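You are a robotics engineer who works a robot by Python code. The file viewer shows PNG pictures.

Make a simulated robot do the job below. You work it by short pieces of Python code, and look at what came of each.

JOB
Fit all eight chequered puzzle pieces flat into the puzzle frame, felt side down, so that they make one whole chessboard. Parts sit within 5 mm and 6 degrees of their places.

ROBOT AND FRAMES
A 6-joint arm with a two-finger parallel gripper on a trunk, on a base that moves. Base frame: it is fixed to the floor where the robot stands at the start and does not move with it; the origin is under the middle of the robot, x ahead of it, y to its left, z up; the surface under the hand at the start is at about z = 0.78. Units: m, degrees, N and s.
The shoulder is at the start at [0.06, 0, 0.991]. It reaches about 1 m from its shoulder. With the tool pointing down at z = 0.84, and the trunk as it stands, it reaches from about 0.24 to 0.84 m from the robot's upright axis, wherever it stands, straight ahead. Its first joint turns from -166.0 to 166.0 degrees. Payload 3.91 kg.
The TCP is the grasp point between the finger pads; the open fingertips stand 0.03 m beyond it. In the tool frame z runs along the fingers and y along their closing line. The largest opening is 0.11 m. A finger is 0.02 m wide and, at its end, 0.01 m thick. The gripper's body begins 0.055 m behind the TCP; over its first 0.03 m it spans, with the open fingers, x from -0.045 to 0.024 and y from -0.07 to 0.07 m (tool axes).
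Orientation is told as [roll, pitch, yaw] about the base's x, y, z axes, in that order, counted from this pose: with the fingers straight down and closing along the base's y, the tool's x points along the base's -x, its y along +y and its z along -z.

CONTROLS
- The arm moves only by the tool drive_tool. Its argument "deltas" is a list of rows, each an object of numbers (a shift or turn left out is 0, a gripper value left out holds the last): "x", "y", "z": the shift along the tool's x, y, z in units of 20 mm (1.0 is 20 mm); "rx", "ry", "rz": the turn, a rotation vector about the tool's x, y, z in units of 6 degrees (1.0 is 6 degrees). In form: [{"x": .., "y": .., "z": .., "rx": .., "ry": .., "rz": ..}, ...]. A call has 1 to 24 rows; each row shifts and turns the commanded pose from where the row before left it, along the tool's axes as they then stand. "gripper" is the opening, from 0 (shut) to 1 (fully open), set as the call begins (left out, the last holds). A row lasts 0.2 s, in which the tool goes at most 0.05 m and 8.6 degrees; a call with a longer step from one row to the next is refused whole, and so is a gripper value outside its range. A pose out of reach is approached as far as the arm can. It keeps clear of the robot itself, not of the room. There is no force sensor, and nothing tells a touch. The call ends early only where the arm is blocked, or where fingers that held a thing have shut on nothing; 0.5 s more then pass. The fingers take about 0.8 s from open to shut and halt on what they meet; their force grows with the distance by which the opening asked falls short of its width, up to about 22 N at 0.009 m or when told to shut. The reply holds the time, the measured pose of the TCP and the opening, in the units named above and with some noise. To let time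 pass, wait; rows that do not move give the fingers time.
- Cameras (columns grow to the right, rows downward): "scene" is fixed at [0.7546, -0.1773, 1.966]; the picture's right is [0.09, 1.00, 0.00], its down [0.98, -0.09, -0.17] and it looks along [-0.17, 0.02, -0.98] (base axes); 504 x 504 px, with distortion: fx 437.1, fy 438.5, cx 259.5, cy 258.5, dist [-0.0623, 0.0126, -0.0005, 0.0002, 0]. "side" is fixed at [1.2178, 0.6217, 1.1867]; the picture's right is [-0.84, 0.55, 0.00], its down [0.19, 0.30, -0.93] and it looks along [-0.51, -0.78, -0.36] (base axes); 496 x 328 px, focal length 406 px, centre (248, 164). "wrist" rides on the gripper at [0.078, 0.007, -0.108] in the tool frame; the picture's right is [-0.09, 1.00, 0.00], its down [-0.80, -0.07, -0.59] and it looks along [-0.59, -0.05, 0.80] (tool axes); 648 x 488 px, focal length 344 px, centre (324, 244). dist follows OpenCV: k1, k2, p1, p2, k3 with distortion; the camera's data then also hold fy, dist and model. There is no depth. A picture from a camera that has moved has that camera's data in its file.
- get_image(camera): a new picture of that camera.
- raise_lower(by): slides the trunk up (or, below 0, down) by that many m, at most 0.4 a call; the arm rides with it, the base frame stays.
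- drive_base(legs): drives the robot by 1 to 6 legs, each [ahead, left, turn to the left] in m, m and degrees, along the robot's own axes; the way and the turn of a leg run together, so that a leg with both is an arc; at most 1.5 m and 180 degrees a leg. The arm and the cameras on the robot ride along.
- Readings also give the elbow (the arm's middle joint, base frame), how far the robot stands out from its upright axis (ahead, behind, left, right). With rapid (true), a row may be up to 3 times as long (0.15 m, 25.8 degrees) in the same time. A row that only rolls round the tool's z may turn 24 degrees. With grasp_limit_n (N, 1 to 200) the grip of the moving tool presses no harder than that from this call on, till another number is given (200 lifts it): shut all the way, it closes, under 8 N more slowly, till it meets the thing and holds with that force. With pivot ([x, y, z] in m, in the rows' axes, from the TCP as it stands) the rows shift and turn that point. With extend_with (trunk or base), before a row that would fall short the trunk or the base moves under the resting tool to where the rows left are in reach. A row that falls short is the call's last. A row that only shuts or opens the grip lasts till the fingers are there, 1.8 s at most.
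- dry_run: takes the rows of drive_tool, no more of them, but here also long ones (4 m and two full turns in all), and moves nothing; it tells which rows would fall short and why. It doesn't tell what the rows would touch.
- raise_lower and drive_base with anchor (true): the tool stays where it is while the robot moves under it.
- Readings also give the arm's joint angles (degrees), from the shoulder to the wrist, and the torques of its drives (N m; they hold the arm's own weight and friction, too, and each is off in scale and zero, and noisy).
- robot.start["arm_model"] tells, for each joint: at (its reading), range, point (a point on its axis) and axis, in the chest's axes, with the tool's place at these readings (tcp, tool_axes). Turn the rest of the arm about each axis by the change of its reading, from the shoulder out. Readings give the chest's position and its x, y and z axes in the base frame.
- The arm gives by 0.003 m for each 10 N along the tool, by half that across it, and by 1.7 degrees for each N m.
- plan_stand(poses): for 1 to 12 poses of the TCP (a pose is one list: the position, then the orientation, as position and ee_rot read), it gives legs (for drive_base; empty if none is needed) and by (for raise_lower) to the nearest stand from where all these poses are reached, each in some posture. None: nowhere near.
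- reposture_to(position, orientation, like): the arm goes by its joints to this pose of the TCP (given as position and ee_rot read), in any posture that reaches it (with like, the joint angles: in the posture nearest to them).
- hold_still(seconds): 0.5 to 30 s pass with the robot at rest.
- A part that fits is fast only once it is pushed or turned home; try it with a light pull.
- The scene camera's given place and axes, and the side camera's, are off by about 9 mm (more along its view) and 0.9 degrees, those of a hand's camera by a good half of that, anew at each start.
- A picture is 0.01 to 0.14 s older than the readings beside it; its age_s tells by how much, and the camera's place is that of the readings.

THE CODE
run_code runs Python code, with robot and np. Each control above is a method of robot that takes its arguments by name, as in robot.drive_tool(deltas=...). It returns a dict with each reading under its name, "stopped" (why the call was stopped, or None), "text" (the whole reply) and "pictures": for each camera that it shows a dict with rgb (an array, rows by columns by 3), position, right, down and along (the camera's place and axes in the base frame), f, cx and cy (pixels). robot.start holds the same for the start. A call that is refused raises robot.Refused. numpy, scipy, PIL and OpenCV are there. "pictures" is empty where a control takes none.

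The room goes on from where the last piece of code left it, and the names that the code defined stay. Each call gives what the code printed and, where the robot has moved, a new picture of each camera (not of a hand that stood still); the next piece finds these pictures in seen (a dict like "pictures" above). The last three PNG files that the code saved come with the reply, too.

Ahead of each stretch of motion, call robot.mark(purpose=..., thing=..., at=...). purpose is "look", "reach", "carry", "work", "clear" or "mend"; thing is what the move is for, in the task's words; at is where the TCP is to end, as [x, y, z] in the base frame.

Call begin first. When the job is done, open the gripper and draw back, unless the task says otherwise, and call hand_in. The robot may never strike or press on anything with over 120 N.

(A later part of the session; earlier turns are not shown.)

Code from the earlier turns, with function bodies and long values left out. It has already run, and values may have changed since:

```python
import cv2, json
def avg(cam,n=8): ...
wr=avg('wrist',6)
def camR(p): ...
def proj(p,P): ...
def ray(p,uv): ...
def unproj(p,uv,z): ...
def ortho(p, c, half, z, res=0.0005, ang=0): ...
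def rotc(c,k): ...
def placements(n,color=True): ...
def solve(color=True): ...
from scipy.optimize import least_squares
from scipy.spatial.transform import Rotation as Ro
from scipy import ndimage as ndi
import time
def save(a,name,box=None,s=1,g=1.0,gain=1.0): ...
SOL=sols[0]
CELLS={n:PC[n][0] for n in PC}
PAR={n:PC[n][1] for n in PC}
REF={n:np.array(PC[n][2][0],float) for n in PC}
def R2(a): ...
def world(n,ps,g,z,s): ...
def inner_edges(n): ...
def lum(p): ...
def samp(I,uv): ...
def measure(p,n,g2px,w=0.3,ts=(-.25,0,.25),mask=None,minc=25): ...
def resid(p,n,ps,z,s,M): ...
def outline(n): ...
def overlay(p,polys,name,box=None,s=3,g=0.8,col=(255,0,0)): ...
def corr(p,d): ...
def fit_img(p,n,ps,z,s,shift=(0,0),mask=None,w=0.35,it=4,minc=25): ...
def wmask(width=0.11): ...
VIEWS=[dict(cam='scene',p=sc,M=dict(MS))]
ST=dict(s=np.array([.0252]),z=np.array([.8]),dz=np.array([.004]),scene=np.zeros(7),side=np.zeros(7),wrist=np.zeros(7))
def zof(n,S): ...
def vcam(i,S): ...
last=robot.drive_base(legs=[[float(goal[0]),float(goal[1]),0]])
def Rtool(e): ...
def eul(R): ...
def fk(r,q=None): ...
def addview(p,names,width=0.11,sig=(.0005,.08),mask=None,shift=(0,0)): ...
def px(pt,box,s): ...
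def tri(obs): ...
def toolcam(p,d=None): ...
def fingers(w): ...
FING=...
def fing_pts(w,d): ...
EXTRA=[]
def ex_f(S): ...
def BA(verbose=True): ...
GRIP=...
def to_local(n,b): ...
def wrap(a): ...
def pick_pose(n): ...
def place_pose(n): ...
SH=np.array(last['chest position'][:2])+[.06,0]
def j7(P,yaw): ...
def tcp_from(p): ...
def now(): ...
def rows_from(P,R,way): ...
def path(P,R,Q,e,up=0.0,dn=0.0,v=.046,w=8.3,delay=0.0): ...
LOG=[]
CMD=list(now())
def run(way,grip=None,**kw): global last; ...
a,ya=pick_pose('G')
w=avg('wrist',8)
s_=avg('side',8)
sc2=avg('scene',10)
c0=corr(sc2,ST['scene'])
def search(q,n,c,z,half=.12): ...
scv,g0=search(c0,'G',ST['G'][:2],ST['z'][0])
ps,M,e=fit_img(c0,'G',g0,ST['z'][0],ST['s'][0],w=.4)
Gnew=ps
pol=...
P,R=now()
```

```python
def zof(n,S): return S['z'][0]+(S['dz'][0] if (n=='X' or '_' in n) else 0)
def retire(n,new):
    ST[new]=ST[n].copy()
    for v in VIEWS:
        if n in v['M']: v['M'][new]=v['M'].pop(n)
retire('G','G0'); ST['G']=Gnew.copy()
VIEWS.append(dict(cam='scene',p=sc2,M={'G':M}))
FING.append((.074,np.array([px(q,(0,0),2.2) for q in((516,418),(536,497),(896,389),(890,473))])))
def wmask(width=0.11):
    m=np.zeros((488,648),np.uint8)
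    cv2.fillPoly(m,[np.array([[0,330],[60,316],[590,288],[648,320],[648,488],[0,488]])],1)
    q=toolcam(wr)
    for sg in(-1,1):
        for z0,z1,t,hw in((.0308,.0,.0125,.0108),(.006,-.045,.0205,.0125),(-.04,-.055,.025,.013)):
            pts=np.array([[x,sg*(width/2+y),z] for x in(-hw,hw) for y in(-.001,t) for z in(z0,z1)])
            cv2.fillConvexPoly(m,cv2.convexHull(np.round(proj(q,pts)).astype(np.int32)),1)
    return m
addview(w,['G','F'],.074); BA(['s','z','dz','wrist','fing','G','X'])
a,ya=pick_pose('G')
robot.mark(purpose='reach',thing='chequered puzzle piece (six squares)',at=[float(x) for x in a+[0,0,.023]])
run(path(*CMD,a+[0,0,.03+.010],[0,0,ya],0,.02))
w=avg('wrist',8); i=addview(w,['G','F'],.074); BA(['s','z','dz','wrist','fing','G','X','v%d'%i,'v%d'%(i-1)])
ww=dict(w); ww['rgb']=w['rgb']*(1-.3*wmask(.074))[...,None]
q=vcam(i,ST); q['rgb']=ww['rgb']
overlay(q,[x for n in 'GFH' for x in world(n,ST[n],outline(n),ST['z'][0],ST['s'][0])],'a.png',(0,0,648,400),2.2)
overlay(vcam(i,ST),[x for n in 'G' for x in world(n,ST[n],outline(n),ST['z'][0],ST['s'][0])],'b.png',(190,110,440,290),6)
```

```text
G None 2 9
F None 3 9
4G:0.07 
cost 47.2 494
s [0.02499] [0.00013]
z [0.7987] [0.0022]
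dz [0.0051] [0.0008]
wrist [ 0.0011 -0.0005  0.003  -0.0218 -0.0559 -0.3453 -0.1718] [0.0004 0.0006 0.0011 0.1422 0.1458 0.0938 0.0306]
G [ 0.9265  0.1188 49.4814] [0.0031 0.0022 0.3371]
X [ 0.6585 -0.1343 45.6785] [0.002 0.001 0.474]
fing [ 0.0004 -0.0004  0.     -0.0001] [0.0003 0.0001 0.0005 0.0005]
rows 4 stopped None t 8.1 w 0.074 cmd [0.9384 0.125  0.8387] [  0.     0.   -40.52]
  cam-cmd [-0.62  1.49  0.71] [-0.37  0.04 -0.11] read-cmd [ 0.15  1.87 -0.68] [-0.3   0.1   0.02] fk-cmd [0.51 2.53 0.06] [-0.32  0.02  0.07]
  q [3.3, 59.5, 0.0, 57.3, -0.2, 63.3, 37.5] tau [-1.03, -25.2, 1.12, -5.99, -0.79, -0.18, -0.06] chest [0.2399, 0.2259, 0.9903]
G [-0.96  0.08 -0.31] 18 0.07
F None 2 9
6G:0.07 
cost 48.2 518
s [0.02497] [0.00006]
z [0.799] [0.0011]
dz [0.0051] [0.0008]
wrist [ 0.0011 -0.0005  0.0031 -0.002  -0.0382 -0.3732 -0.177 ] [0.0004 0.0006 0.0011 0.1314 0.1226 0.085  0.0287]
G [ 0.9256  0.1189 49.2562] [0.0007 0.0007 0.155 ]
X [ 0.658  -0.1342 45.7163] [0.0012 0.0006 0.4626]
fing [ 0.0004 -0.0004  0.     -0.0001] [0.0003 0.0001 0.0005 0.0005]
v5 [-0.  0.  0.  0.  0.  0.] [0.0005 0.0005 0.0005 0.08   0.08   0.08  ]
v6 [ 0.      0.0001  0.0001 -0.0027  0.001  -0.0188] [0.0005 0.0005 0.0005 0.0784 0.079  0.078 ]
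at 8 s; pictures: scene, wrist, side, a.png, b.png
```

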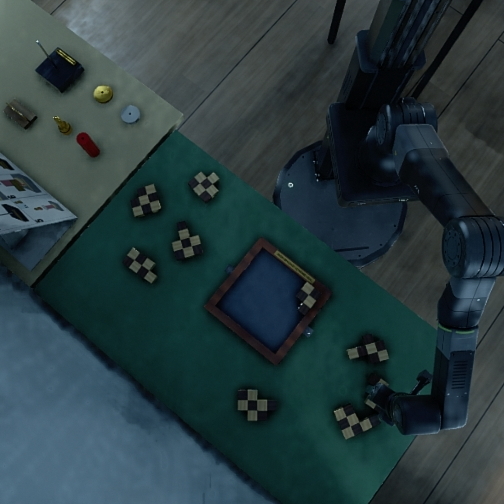

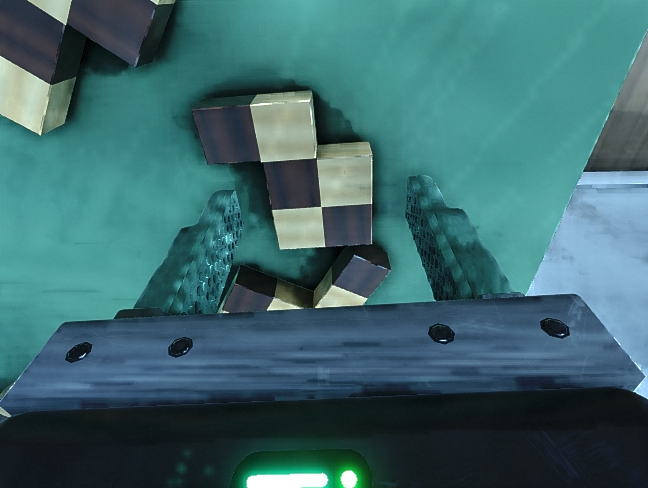

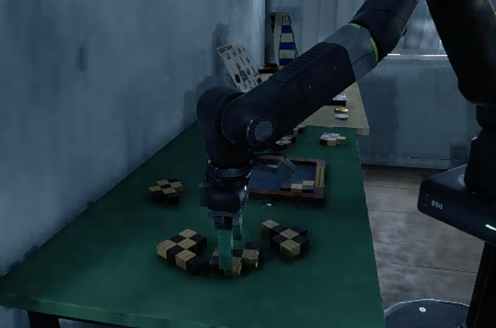

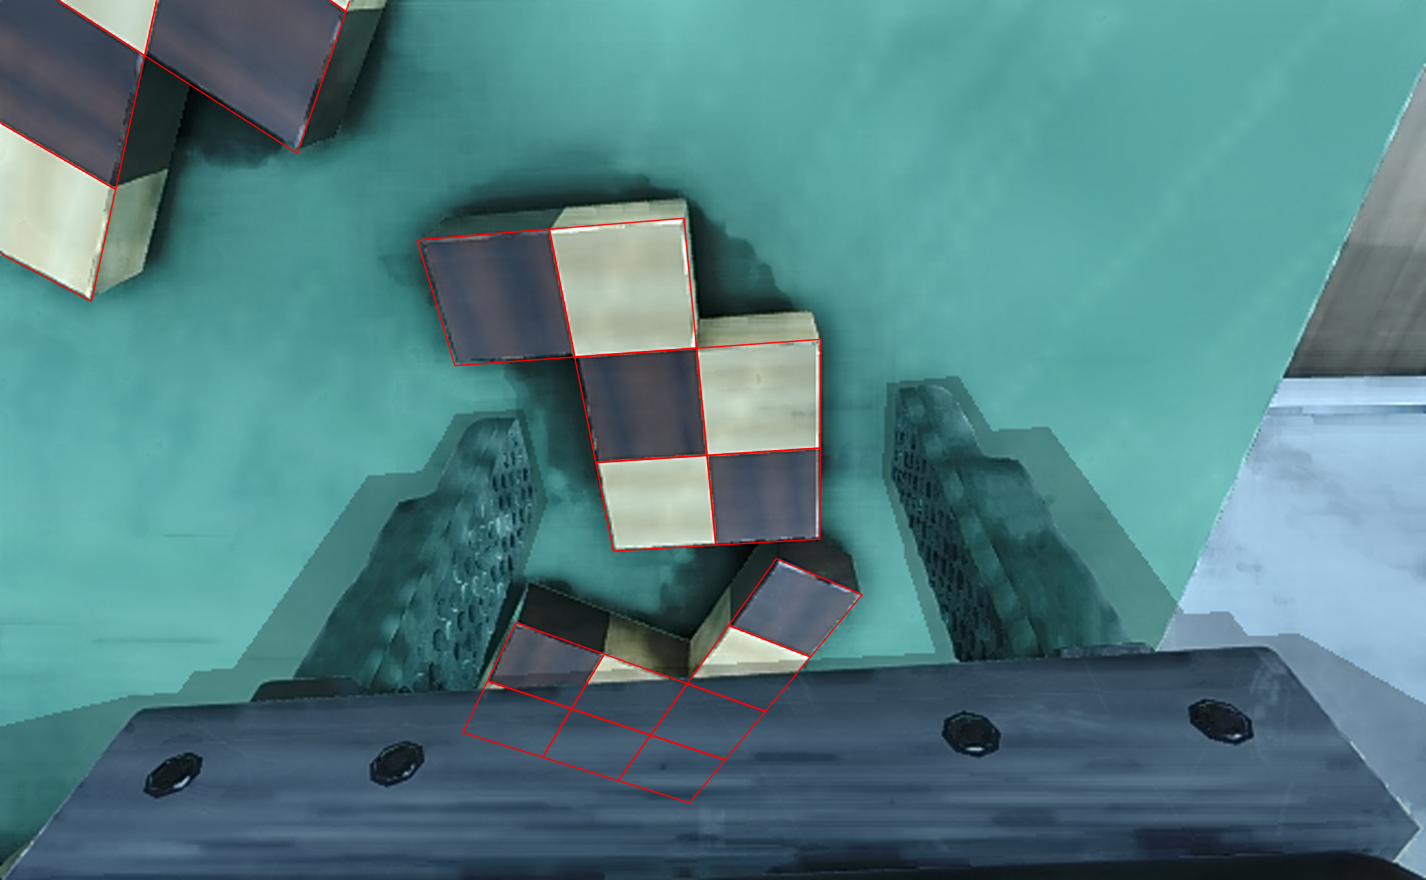

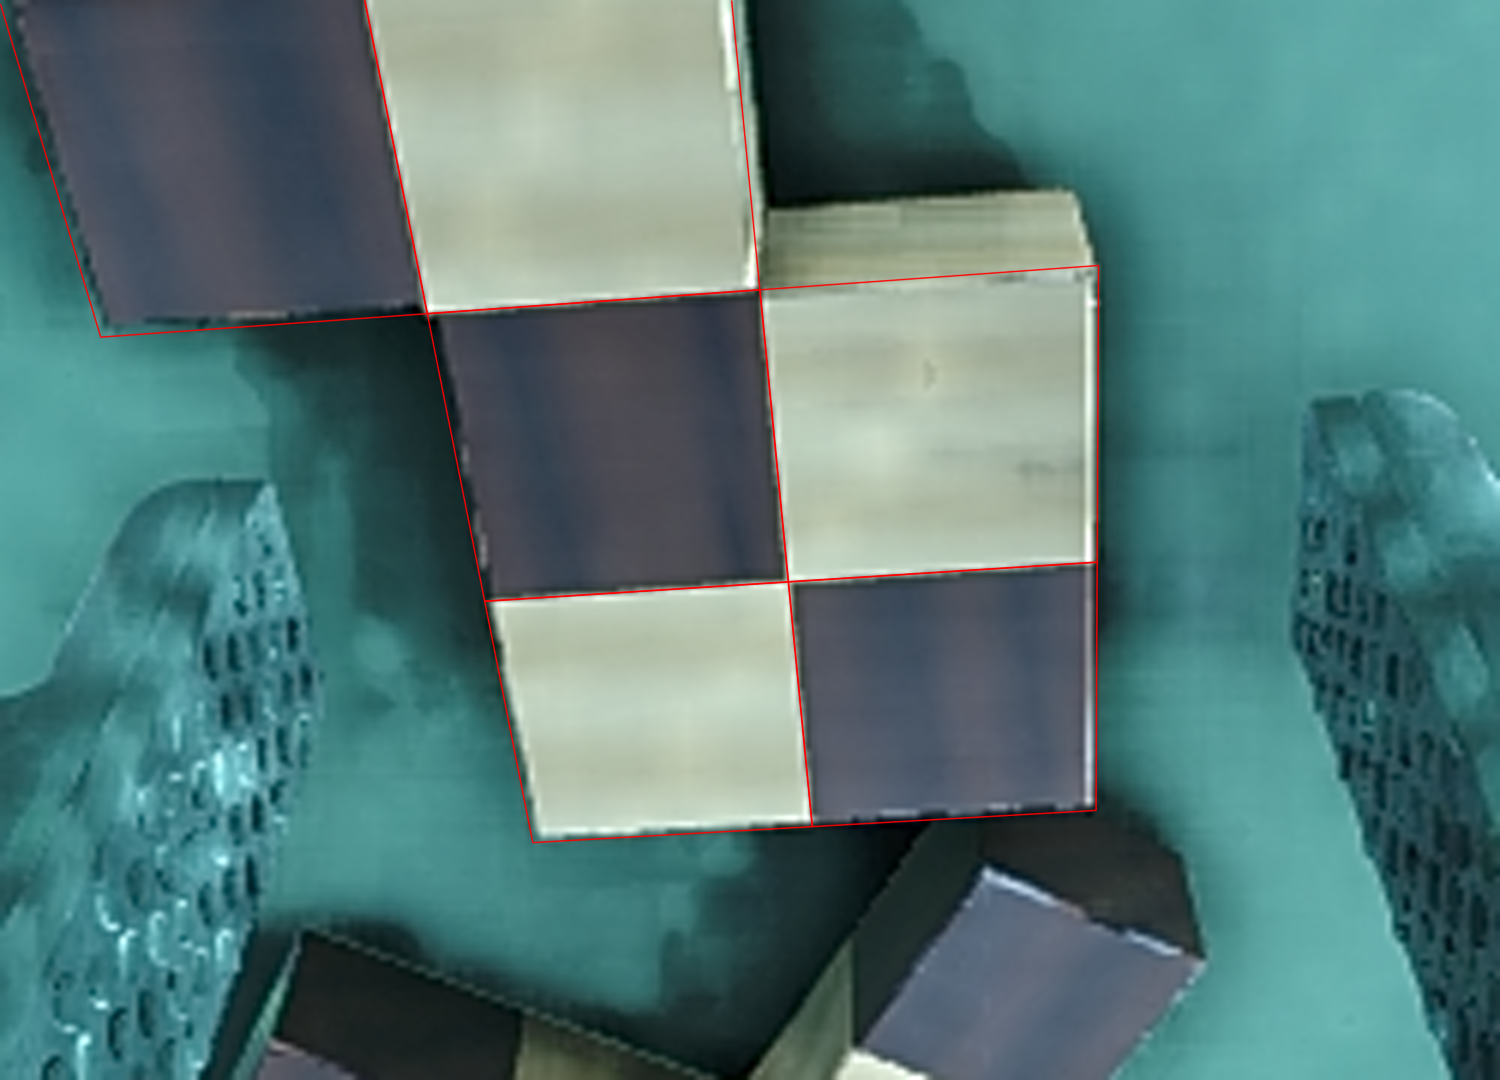

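```python
def line(Q,e,N):
    P,R=CMD; S=Rtool(e) if np.ndim(e)==1 else e; rv=Ro.from_matrix(S@R.T).as_rotvec()
    s=np.arange(1,N+1)/N; s=s*s*(3-2*s)
    return [(P+(np.array(Q)-P)*u,Ro.from_rotvec(rv*u).as_matrix()@R) for u in s]
def held_nom(n,depth=.007):
    # piece frame (origin REF cell centre on the top face, z up) in the tool frame
    b,wd,y=GRIP[n]; Rt=Rtool([0,0,y-90*SOL[n][0]]); g=np.r_[(to_local(n,b)-REF[n])*.025,.03-depth]
    return Rt.T@(-g),Rt.T
def loc3(n,G,z=0): G=np.asarray(G,float); return np.concatenate([(G-REF[n])*.025,np.full(G.shape[:-1]+(1,),z)],-1)
def resid3(q,n,t,R,M):
    a=proj(q,loc3(n,M[:,:2])@R.T+t); b=proj(q,loc3(n,M[:,:2]+np.c_[-M[:,3],M[:,2]]*.1)@R.T+t)-a; b/=np.linalg.norm(b,axis=1)[:,None]
    d=M[:,4:6]-a; return d[:,1]*b[:,0]-d[:,0]*b[:,1]
TS=np.linspace(-.36,.36,7)
def fit_held(p,n,width,init=None,depth=.007,say=True):
    q=toolcam(p); t0,Rn=held_nom(n,depth); t,R=init or (t0,Rn); mk=wmask(width)
    for it in range(4):
        M=measure(q,n,lambda G:proj(q,loc3(n,G)@R.T+t),w=.3 if it<2 else .15,ts=TS if it else(-.2,0,.2),mask=mk)
        f=lambda x:np.r_[resid3(q,n,t+x[:3],Ro.from_rotvec(x[3:6]).as_matrix()@R,M)-x[6],x[3:5]*1,(x[6]+.17)]
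        r=least_squares(f,np.zeros(7),x_scale=[.001]*3+[.01]*3+[.1],loss='soft_l1',f_scale=.2); t=t+r.x[:3]; R=Ro.from_rotvec(r.x[3:6]).as_matrix()@R
    g=R@loc3(n,to_local(n,GRIP[n][0]))+t
    if say: print('in hand',n,'grip pt xy mm',(g[:2]*1000).round(2),'depth',round(30-g[2]*1000,2),'rot',np.degrees(Ro.from_matrix(R@Rn.T).as_rotvec()).round(2),len(M),r.fun[:len(M)].std().round(3))
    return t,R
EXTRA.append(lambda S:(S['s']-.025)/.00001)
OFF=np.array([0.1,0.8,0])/1000
a,ya=pick_pose('G')
run(line(a+[0,0,.023]-OFF,[0,0,ya],3))
w=avg('wrist',6); hp=fit_held(w,'G',.074)
```

```text
rows 3 stopped None t 9.0 w 0.074 cmd [0.9374 0.1243 0.822 ] [  0.     0.   -40.74]
  cam-cmd [0.22 0.94 1.18] [-0.35  0.08  0.14] read-cmd [0.99 0.51 1.24] [-0.3   0.1   0.24] fk-cmd [0.36 2.03 0.61] [-0.32  0.02  0.29]
  q [3.4, 60.7, 0.0, 57.8, -0.2, 61.6, 37.4] tau [-0.3, -24.89, 1.09, -6.24, -0.7, 0.0, -0.11] chest [0.2398, 0.2258, 0.9902]
in hand G grip pt xy mm [-0.78  0.52] depth 5.09 rot [-0.33 -0.17  0.21] 42 0.052
at 9 s; pictures: scene, wrist, side
```

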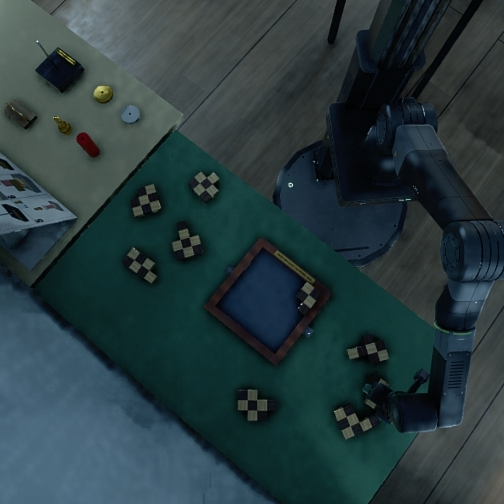

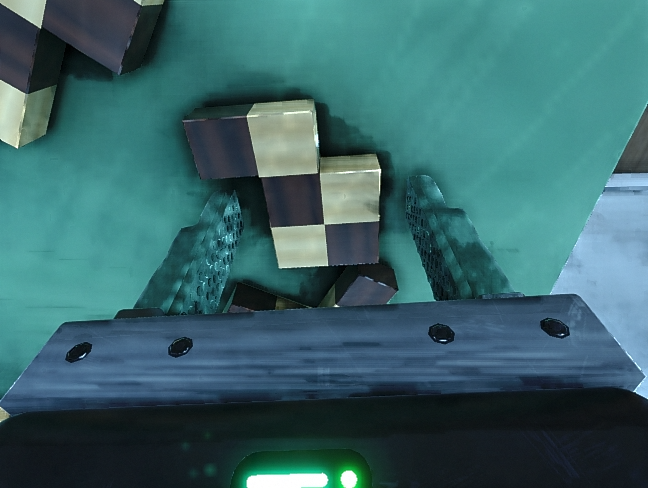

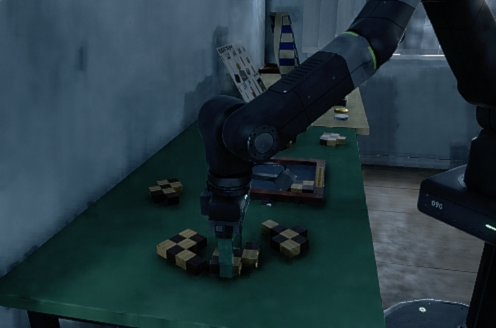

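```python
i=addview(w,['G'],.074); BA(['z','wrist','G','v%d'%i,'v%d'%(i-1)])
run(line(CMD[0]+[0,0,-.002],CMD[1],1))
run([tuple(CMD)],grip=0)
b,yb=place_pose('G')
robot.mark(purpose='carry',thing='chequered puzzle piece (six squares)',at=[float(x) for x in b+[0,0,.023]])
w=avg('wrist',6); hp=fit_held(w,'G',.049)
```

```text
G [ 0.64  0.29 -0.13] 18 0.09
6G:0.07 7G:0.08 
cost 49.6 543
z [0.7986] [0.001]
wrist [ 0.0012 -0.0005  0.003   0.0067 -0.066  -0.374  -0.1836] [0.0004 0.0006 0.0011 0.123  0.1146 0.083  0.0272]
G [ 0.926   0.1189 49.2211] [0.0006 0.0006 0.1264]
v6 [ 0.0003  0.0001  0.0002 -0.0117  0.0174 -0.0041] [0.0004 0.0004 0.0004 0.0754 0.075  0.0733]
v7 [-0.0002 -0.0001 -0.0002  0.0061 -0.0153 -0.0175] [0.0004 0.0004 0.0004 0.0758 0.0755 0.073 ]
rows 1 stopped None t 9.6 w 0.074 cmd [0.9374 0.1243 0.82  ] [  0.     0.   -40.74]
  cam-cmd [-0.81  1.58  0.04] [-0.29  0.17  0.18] read-cmd [0.79 0.71 1.34] [-0.3   0.    0.24] fk-cmd [0.43 2.03 1.05] [-0.25 -0.06  0.19]
  q [3.4, 60.8, 0.0, 57.9, -0.2, 61.3, 37.5] tau [-0.56, -24.88, 1.02, -5.9, -0.66, -0.19, -0.05] chest [0.2398, 0.2258, 0.9902]
rows 1 stopped None t 10.8 w 0.0484 cmd [0.9374 0.1243 0.82  ] [  0.     0.   -40.74]
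  cam-cmd [-0.06  1.58  1.36] [-0.15 -0.    0.1 ] read-cmd [0.69 0.51 1.24] [-0.2  -0.1   0.24] fk-cmd [ 0.11  2.05 -0.03] [-0.2  -0.14  0.2 ]
  q [3.4, 60.8, 0.0, 58.1, -0.2, 61.0, 37.5] tau [-0.56, -25.14, 1.21, -5.97, -0.73, -0.14, -0.11] chest [0.2399, 0.2258, 0.9902]
in hand G grip pt xy mm [-1.22  0.14] depth 7.8 rot [-0.12 -0.02  0.3 ] 39 0.066
at 11 s; pictures: scene, wrist, side
```

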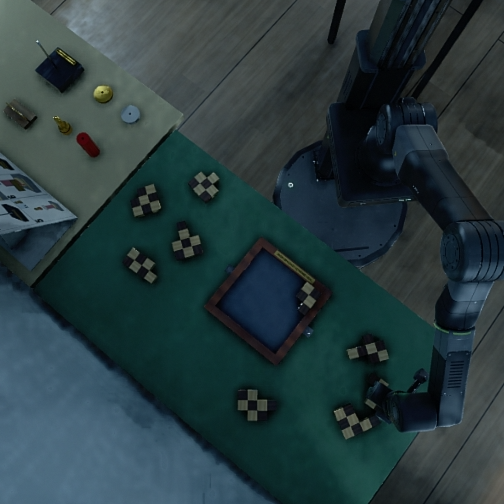

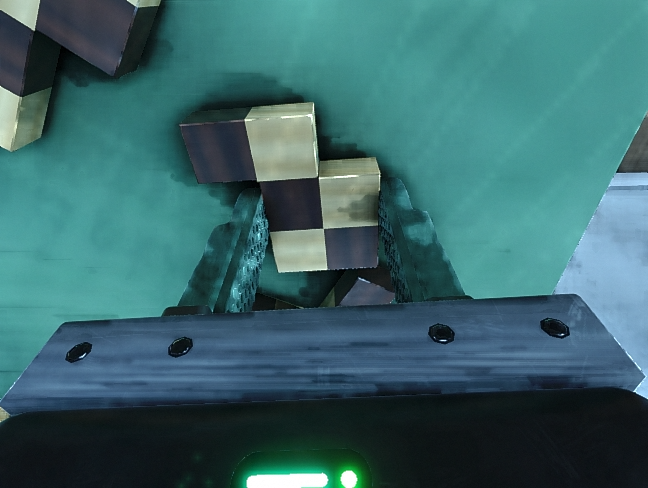

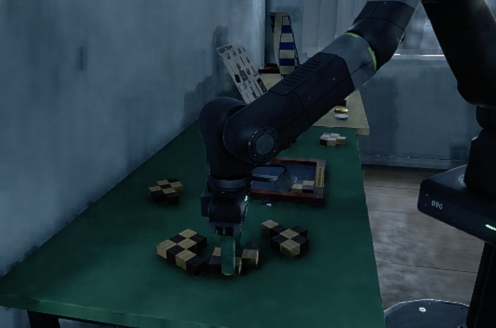

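```python
TH=.019
def carry(P,R,Q,e,H,lift=.024,land=.008,v=.046,w=8.3):
    # vertical lift, rounded into a flight at height H, rounded into a vertical landing
    e0=eul(R); e1=np.array(e,float)
    rad=lambda X:np.degrees(np.arctan2(X[1]-SH[1],X[0]-SH[0]))
    e0[2]=rad(P)-j7(P,e0[2]); e1[2]=rad(Q)-j7(Q,e1[2])
    D=np.linalg.norm((Q-P)[:2]); k=min(.5,.12/D); a=np.linspace(0,np.pi/2,150); l=np.linspace(0,1,50)
    h=np.r_[0*l,k*(1-np.cos(a)),k+(1-2*k)*l,1-k+k*np.sin(a),1+0*l][:,None]
    z0=P[2]+lift; z1=Q[2]+land
    z=np.r_[P[2]+lift*l,z0+(H-z0)*np.sin(a),H+0*l,z1+(H-z1)*np.cos(a),z1-land*l]
    X=P+(Q-P)*h; X[:,2]=z; E=e0+(e1-e0)*h
    vv=v*np.clip(.55+np.minimum(np.linalg.norm(X-P,axis=1),np.linalg.norm(X-Q,axis=1))/.08,0,1)[1:]
    c=np.r_[0,np.cumsum(np.maximum(np.linalg.norm(np.diff(X,axis=0),axis=1)/vv,np.linalg.norm(np.diff(E,axis=0),axis=1)/w)+1e-9)]
    for N in range(2,60):
        kk=np.arange(N); sp=np.minimum(1,np.minimum(.4*(kk+1),.36*(N-kk)))
        if sp.sum()>=c[-1]: break
    t=np.cumsum(sp)/sp.sum()*c[-1]
    return [(np.array([np.interp(u,c,X[:,i]) for i in range(3)]),Rtool([np.interp(u,c,E[:,i]) for i in range(3)])) for u in t]
def Rz(a): return Ro.from_euler('z',a,degrees=True).as_matrix()
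def board_T(): return np.array([*ST['X'][:2],zof('X',ST)]),Rz(ST['X'][2])
def slot(n):
    k,dx,dy=SOL[n][:3]; return np.r_[(R2(90*k)@REF[n]+[dx,dy]-3.5)*.025,0],Rz(90*k)
def tool_for(n,hp,off,dyaw=0):
    tb,Rb=board_T(); ts,Rs=slot(n); Rp=Rb@Rz(dyaw)@Rs; tp=tb+Rb@(ts+off)
    Rt=Rp@hp[1].T; return tp-Rt@hp[0],Rt
Q,S=tool_for('G',hp,np.array([-.002,-.002,TH+.006]))
way=carry(*CMD,Q-OFF,eul(S),.885)
for a_,b_ in way: print(a_.round(3),eul(b_).round(1))
run(way)
w=avg('wrist',8); hp=fit_held(w,'G',.049,hp)
q=corr(w,ST['wrist'])
def sq(h,z,ps=None): 
    ps=ST['X'] if ps is None else ps
    return np.c_[np.array([[-h,-h],[h,-h],[h,h],[-h,h]])@R2(ps[2]).T+ps[:2],np.full(4,z)]
overlay(q,list(world('X',ST['X'],outline('X'),zof('X',ST),.025))+[sq(h,zof('X',ST)-.007) for h in(.1005,.1215)],'a.png',(0,0,648,400),2.4)
```

```text
[0.937 0.124 0.83 ] [  0.    0.  -40.7]
[0.933 0.12  0.857] [ -0.    0.  -40.8]
[0.905 0.096 0.875] [ -0.    0.  -41.2]
[0.874 0.069 0.883] [ -0.    0.  -41.6]
[0.843 0.042 0.885] [ -0.1   0.  -42.1]
[0.811 0.015 0.885] [ -0.1   0.  -42.5]
[ 0.78  -0.012  0.885] [ -0.1   0.  -42.9]
[ 0.749 -0.04   0.881] [ -0.1   0.  -43.4]
[ 0.718 -0.066  0.873] [ -0.1   0.  -43.8]
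[ 0.704 -0.078  0.86 ] [ -0.1   0.  -44. ]
[ 0.704 -0.078  0.851] [ -0.1   0.  -44. ]
rows 11 stopped None t 14.1 w 0.0484 cmd [ 0.7042 -0.0783  0.8509] [ -0.12   0.02 -44.  ]
  cam-cmd [-0.72  2.91  0.45] [-0.12 -0.17  0.1 ] read-cmd [0.54 1.97 1.11] [-0.18 -0.22  0.2 ] fk-cmd [0.82 2.92 2.36] [-0.14 -0.35  0.22]
  q [29.4, 44.2, 0.0, 87.4, -0.4, 48.1, 14.9] tau [-0.7, -19.75, 1.17, -4.58, -0.69, -0.15, -0.11] chest [0.2394, 0.2251, 0.9915]
in hand G grip pt xy mm [-1.17  0.15] depth 7.88 rot [-0.01 -0.02  0.32] 39 0.054
at 14 s; pictures: scene, wrist, side, a.png
```

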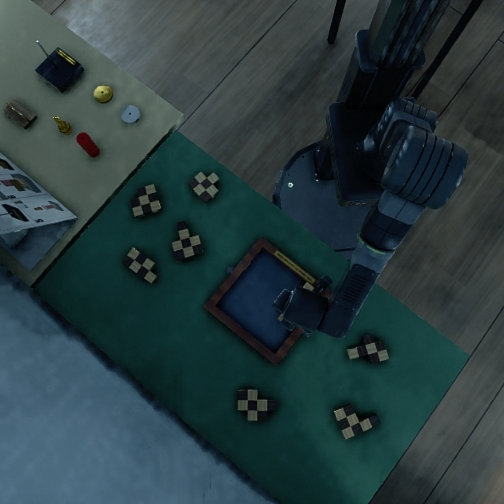

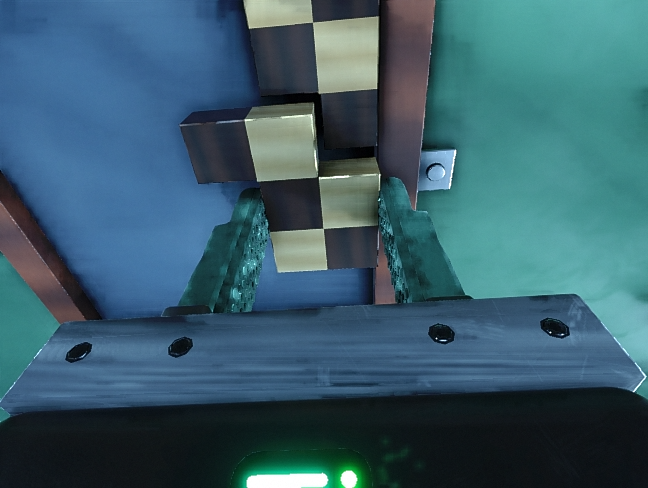

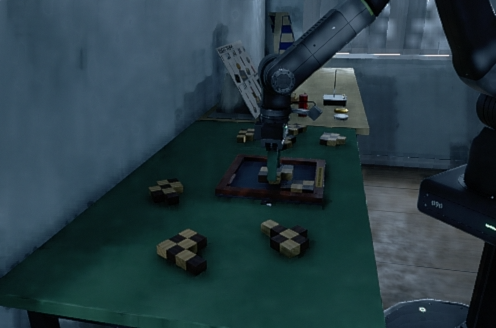

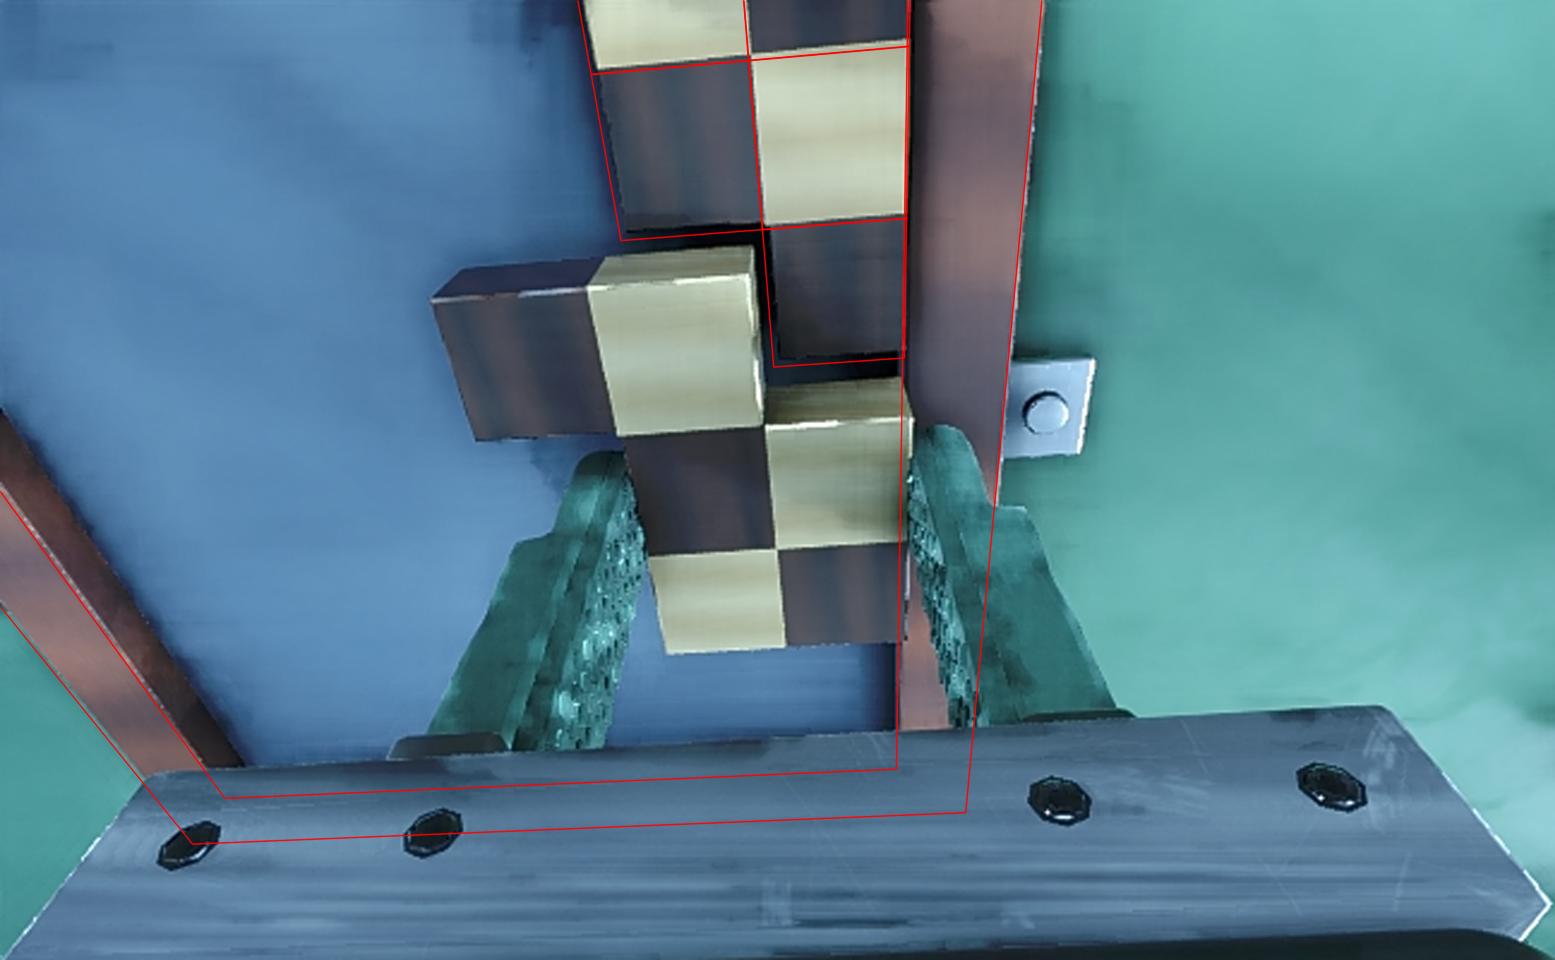

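```python
ST['frame']=np.zeros(3); ST['rim']=np.array([.1008,.1215,.007,0])
EXTRA.append(lambda S:np.r_[S['frame']/[.0004,.0004,.3],(S['rim']-[.1008,.1215,.007,0])/.002])
def frame_pt(S,k,io,al,d=0):
    k,io,al,d=np.broadcast_arrays(k,io,al,d); h=np.where(io>0,S['rim'][1],S['rim'][0])+d
    a=np.radians(90*k+S['X'][2]+S['frame'][2]); c=S['X'][:2]+R2(S['X'][2])@(S['frame'][:2]+np.array([.078,.067])-R2(S['frame'][2])@[.078,.067])
    return np.stack([c[0]+h*np.cos(a)-al*np.sin(a),c[1]+h*np.sin(a)+al*np.cos(a),np.full(h.shape,zof('X',S)-S['rim'][2])],-1)
def frame_res(q,S,E):
    a=proj(q,frame_pt(S,E[:,0],E[:,1],E[:,2])); b=proj(q,frame_pt(S,E[:,0],E[:,1],E[:,2]+.002))-a; b/=np.linalg.norm(b,axis=1)[:,None]
    d=E[:,3:5]-a; return d[:,1]*b[:,0]-d[:,0]*b[:,1]
def solid_mask(q,n,t,R,m,grow=.52):
    for c in CELLS[n]:
        G=np.array(c)+np.array([[-1,-1],[1,-1],[1,1],[-1,1]])*grow
        uv=proj(q,np.r_[loc3(n,G),loc3(n,G,-TH)]@R.T+t)
        if np.abs(uv).max()<5000: cv2.fillConvexPoly(m,cv2.convexHull(np.round(uv).astype(np.int32)),1)
    return m
PLACED=['X']
def measure_frame(q,mask=None,wd=.003):
    I=q['rgb'][...,0].astype(float); H,W=I.shape; out=[]; r=np.linspace(-wd,wd,41)
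    m=np.zeros((H,W),np.uint8) if mask is None else mask.copy()
    for n in PLACED: solid_mask(q,n[0],np.array([*ST[n][:2],zof(n,ST)]),Rz(ST[n][2]),m)
    m=m.astype(float)
    for k in range(4):
        for io in(0,1):
            for al in np.linspace(-.09,.09,13):
                if k==1 and abs(al)<.07: continue
                if k in(0,2) and io and abs(al)<.02: continue
                X=frame_pt(ST,k,io,al+np.linspace(-.005,.005,9)[:,None],r[None]*(-1 if io else 1))
                if ((X-q['position'])@q['along']).min()<.03: continue
                uv=proj(q,X)
                if uv.min()<1 or uv[...,0].max()>W-2 or uv[...,1].max()>H-2 or samp(m,uv).max()>0: continue
                pr=np.median(samp(I,uv),0); lo=np.median(pr[:10]); hi=np.median(pr[-8:])
                if hi-lo<12: continue
                j=np.where((pr[:-1]<(lo+hi)/2)&(pr[1:]>=(lo+hi)/2))[0]
                if len(j)!=1: continue
                j=j[0]; rr=r[j]+((lo+hi)/2-pr[j])/(pr[j+1]-pr[j])*(r[1]-r[0])
                out.append([k,io,al,*proj(q,frame_pt(ST,k,io,al,rr*(-1 if io else 1)))])
    return np.array(out)
def addview(p,names,width,held=None,frame=False,say=True):
    q=corr(p,ST['wrist']); v=dict(cam='wrist',p=p,M={},sig=(.0006,.08)); mk=wmask(width)
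    if held: solid_mask(toolcam(p),held[0],*held[1],mk)
    for n in names:
        if (np.array([*ST[n][:2],.8])-q['position'])@q['along']<.03: continue
        ps=ST[n].copy(); z=zof(n,ST)
        for it in range(3):
            M=measure(q,n[0],lambda G:proj(q,world(n[0],ps,G,z,.025)),w=(.25,.18,.15)[it],ts=np.linspace(-.34,.34,4),mask=mk)
            if len(M)<4: break
            p0=ps.copy(); r=least_squares(lambda y:np.r_[resid(q,n[0],y[:3],z,.025,M)-y[3],y[3]+.17,(y[:3]-p0)*[30,30,.05]],np.r_[ps,0],x_scale=[.001,.001,1,1],loss='soft_l1',f_scale=.3); ps=r.x[:3]
        if len(M)<4: continue
        e=r.fun[:len(M)]; M=M[np.abs(e)<1]
        if say: print(n,((ps-ST[n])*[1000,1000,1]).round(2),len(M),e.std().round(2),end=' | ')
        v['M'][n]=M
    VIEWS.append(v); i=len(VIEWS)-1
    if frame:
        BA(False); E=measure_frame(vcam(i,ST),mk)
        if len(E): v['E']=E
    return i
def rel(n,i,hp):
    # held piece relative to its slot, board axes
    q=vcam(i,ST); c=toolcam(wr); Rt=camR(q).T@camR(c); Pt=q['position']-Rt@c['position']
    tb,Rb=board_T(); ts,Rs=slot(n)
    d=Rb.T@(Pt+Rt@hp[0]-tb)-ts; r=np.degrees(Ro.from_matrix(Rb.T@Rt@hp[1]@Rs.T).as_rotvec())
    print('REL',n,'mm',(d*1000).round(2),'deg',r.round(2),' tool-cmd(board axes)',(Rb.T@(Pt-CMD[0])*1000).round(2),(Rb.T@np.degrees(Ro.from_matrix(Rt@CMD[1].T).as_rotvec())).round(2))
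    return d,r
VIEWS[0]['E']=measure_frame(vcam(0,ST),None,.007); VIEWS[3]['E']=measure_frame(vcam(3,ST),wmask(.11),.004)
t=time.time(); i=addview(w,PLACED,.049,('G',hp),True); BA(['z','dz','wrist','X','frame','rim','v%d'%i]); print(time.time()-t)
d,r=rel('G',i,hp)
def show(i,name='a.png',box=(0,0,648,330),s=2.4):
    fr=[frame_pt(ST,np.arange(4),io,ST['rim'][io]) for io in(0,1)]
    segs=[np.array([a_+(b_-a_)*u,a_+(b_-a_)*(u+.1)]) for f_ in fr for a_,b_ in zip(f_,np.roll(f_,1,0)) for u in np.arange(0,1,.1)]
    q=vcam(i,ST); pol=[x for n in PLACED for x in world(n[0],ST[n],outline(n[0]),zof(n,ST),.025)]+segs
    overlay(q,[x for x in pol if ((x-q['position'])@q['along']).min()>.03],name,box,s)
show(i); save(w['rgb'],'b.png',(230,0,450,200),6,.7)
```

```text
X [0.24 0.9  0.26] 17 0.08 | 0frame:0.19 3frame:0.18 7G:0.09 8X:0.09 8frame:0.35 
cost 58.8 696
z [0.7984] [0.001]
dz [0.0052] [0.0005]
wrist [ 0.0011 -0.0003  0.0033  0.0519 -0.0366 -0.352  -0.1788] [0.0003 0.0006 0.001  0.1102 0.0972 0.0777 0.026 ]
X [ 0.6587 -0.1342 45.9381] [0.0006 0.0005 0.144 ]
frame [-0.0002 -0.0002 -0.0528] [0.0002 0.0003 0.1406]
rim [0.1005 0.1221 0.0081 0.    ] [0.0002 0.0002 0.0004 0.002 ]
v8 [-0.0002  0.0004  0.0004 -0.0036  0.0006 -0.0028] [0.0004 0.0004 0.0004 0.0744 0.0714 0.0738]
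1.5379886627197266
REL G mm [-1.84 -0.51 25.64] deg [-0.18  0.24 -0.15]  tool-cmd(board axes) [1.32 1.98 0.43] [-0.17  0.13  0.1 ]
at 14 s; pictures: a.png, b.png
```

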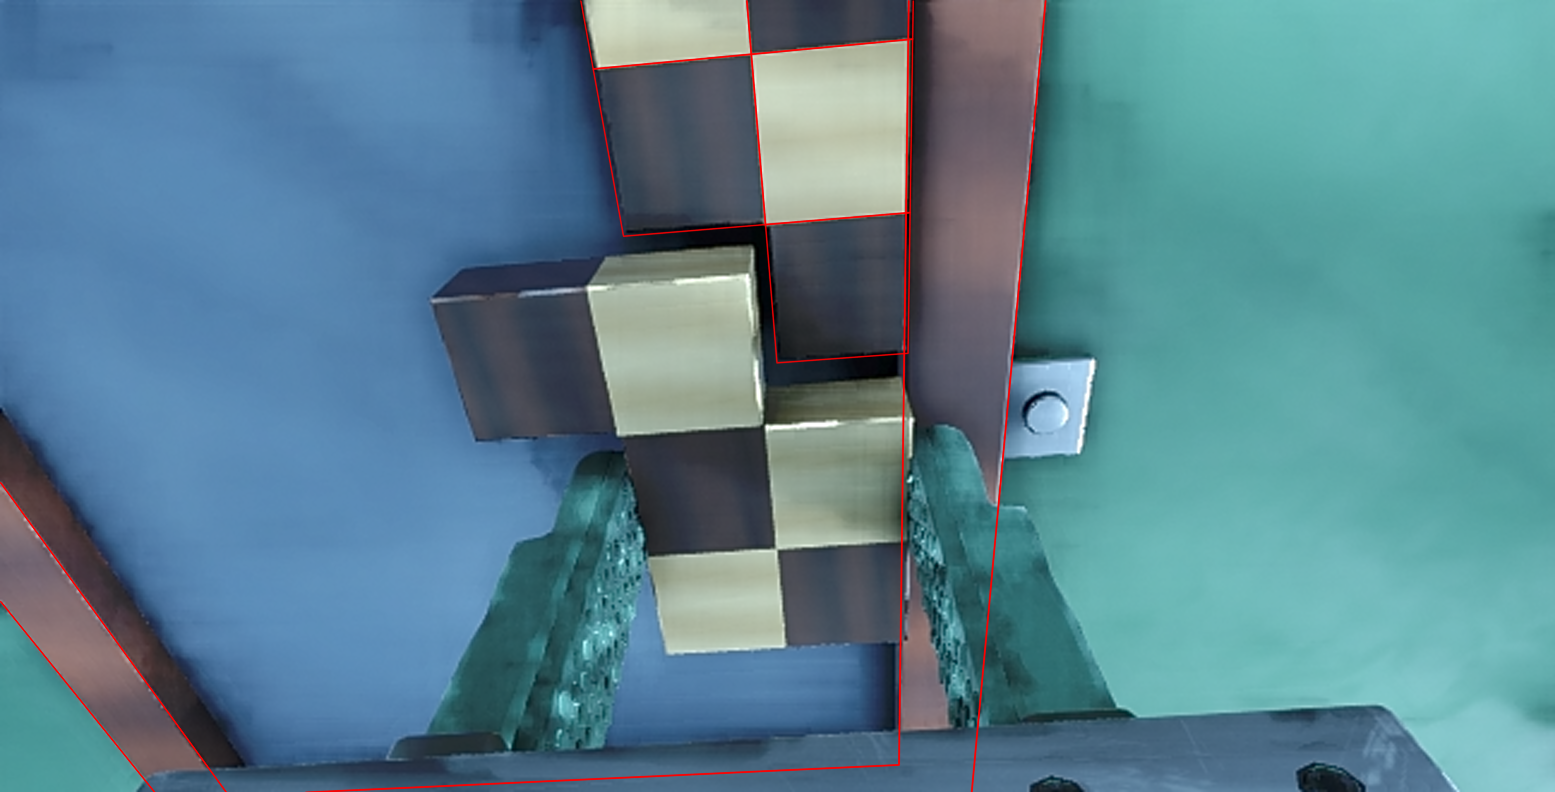

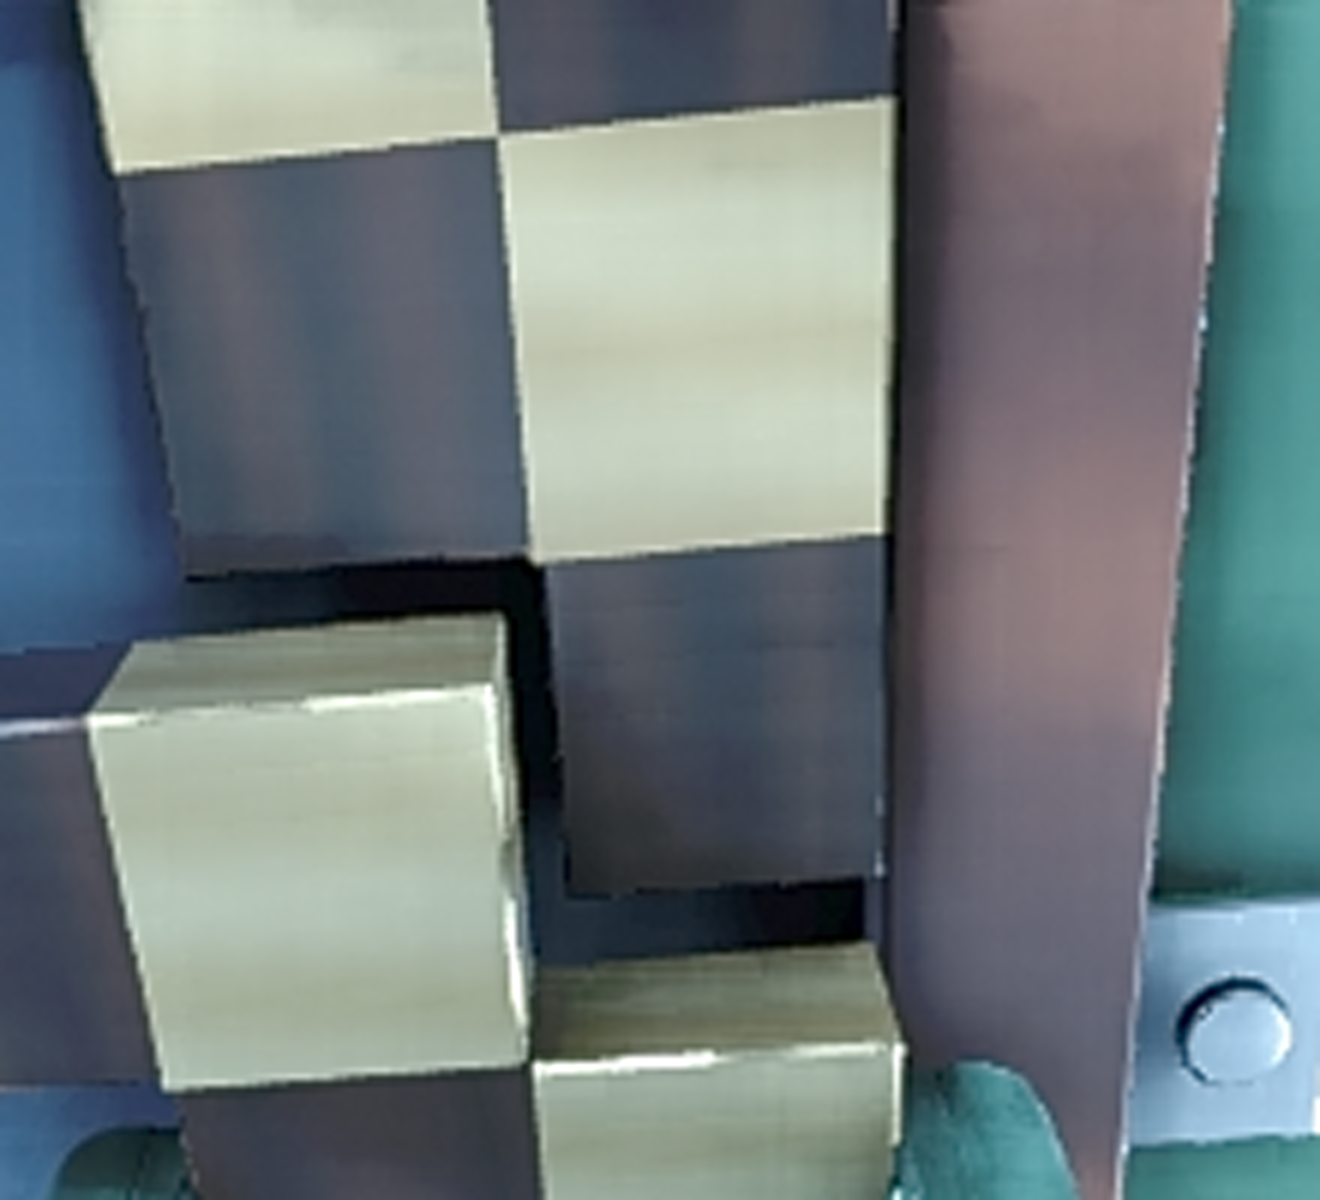

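```python
def nudge(n,hp,d,r,target,N=2,rot=(0,0,0),gain_r=1.0):
    tb,Rb=board_T(); P,R=CMD
    dR=Ro.from_rotvec(Rb@np.radians((np.array(rot)-r)*gain_r)).as_matrix()
    c=P+R@hp[0]+Rb@(np.array(target)/1000-d); S=dR@R
    return line(c-S@hp[0],S,N)
def look(n,frame=True,keys=()):
    global w,hp,i,d,r
    wd=GRIP[n][1]*.025-.001
    w=avg('wrist',6); hp=fit_held(w,n,wd,hp); i=addview(w,PLACED,wd,(n,hp),frame); BA(list(keys)+['v%d'%i]); d,r=rel(n,i,hp)
run(nudge('G',hp,d,r,(-1.0,-1.0,4),3))
look('G',keys=['rim','frame','dz'])
```

```text
rows 3 stopped None t 15.2 w 0.0484 cmd [ 0.7051 -0.0781  0.8293] [  0.11   0.19 -43.84]
  cam-cmd [0.3  1.08 1.58] [ 0.12  0.18 -0.04] read-cmd [-0.17  0.98  1.41] [0.09 0.21 0.04] fk-cmd [0.7  2.29 2.36] [-0.01  0.09  0.09]
  q [29.6, 46.7, 0.0, 87.2, 0.3, 46.3, 14.2] tau [-0.42, -20.17, 1.26, -4.17, -0.58, -0.16, -0.08] chest [0.2394, 0.225, 0.9916]
in hand G grip pt xy mm [-1.37  0.13] depth 7.73 rot [-0.04 -0.02  0.32] 39 0.051
X [ 0.31 -0.56 -0.12] 16 0.16 | 0frame:0.19 3frame:0.18 8X:0.09 8frame:0.35 9X:0.08 9frame:0.11 
cost 60.2 722
dz [0.0054] [0.0005]
frame [-0.0001 -0.0002 -0.0539] [0.0002 0.0003 0.1215]
rim [0.1004 0.122  0.0082 0.    ] [0.0002 0.0002 0.0004 0.002 ]
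v9 [ 0.     -0.0006 -0.      0.0139 -0.0178 -0.0092] [0.0003 0.0004 0.0004 0.0751 0.0683 0.0724]
REL G mm [-1.22 -1.81  4.31] deg [ 0.37 -0.25 -0.15]  tool-cmd(board axes) [1.01 1.07 1.25] [ 0.19 -0.1  -0.04]
at 15 s; pictures: scene, wrist, side
```

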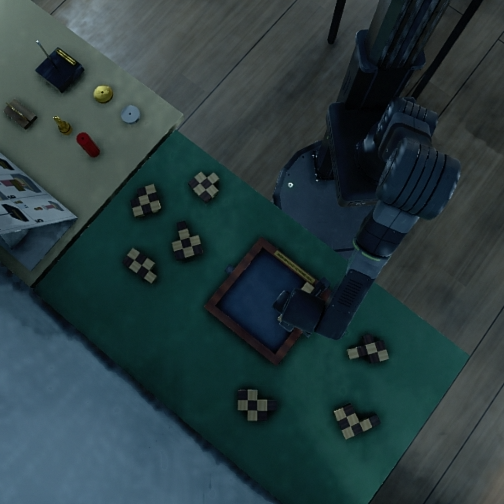

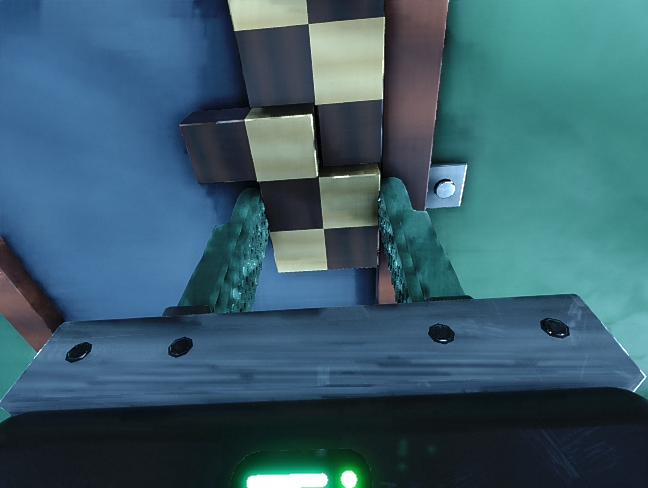

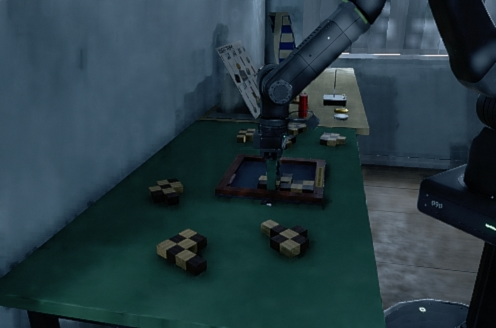

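```python
run(nudge('G',hp,d,r,(0.1,-0.3,0.3),2,gain_r=np.array([0,0,1.])))
look('G',keys=['rim','frame','dz'])
```

```text
rows 2 stopped None t 15.7 w 0.0484 cmd [ 0.7049 -0.0761  0.8253] [  0.11   0.19 -43.7 ]
  cam-cmd [1.32 0.22 2.68] [ 0.09 -0.03 -0.21] read-cmd [0.82 1.26 2.93] [ 0.09  0.11 -0.2 ] fk-cmd [1.26 1.27 3.8 ] [ 0.11 -0.09 -0.23]
  q [29.5, 46.9, 0.0, 87.4, 0.4, 45.7, 14.4] tau [-2.09, -18.72, 1.17, -3.04, -0.2, 0.12, -0.14] chest [0.2393, 0.225, 0.9916]
in hand G grip pt xy mm [-1.33  0.13] depth 7.73 rot [-0.1  -0.01  0.3 ] 39 0.05
X [ 1.16 -0.62 -0.04] 16 0.11 | 0frame:0.19 3frame:0.18 8frame:0.39 9X:0.07 9frame:0.13 10X:0.08 10frame:0.24 
cost 63.2 749
dz [0.0055] [0.0005]
frame [-0.0001 -0.0001 -0.0357] [0.0002 0.0002 0.1103]
rim [0.1005 0.122  0.0082 0.    ] [0.0002 0.0002 0.0004 0.002 ]
v10 [-0.0004 -0.0009 -0.0003  0.0476 -0.015   0.0119] [0.0003 0.0003 0.0003 0.0747 0.0655 0.0688]
REL G mm [-0.27 -0.94  1.3 ] deg [ 0.2  -0.3  -0.18]  tool-cmd(board axes) [0.72 0.22 2.39] [ 0.01 -0.09 -0.22]
at 16 s; pictures: scene, wrist, side
```

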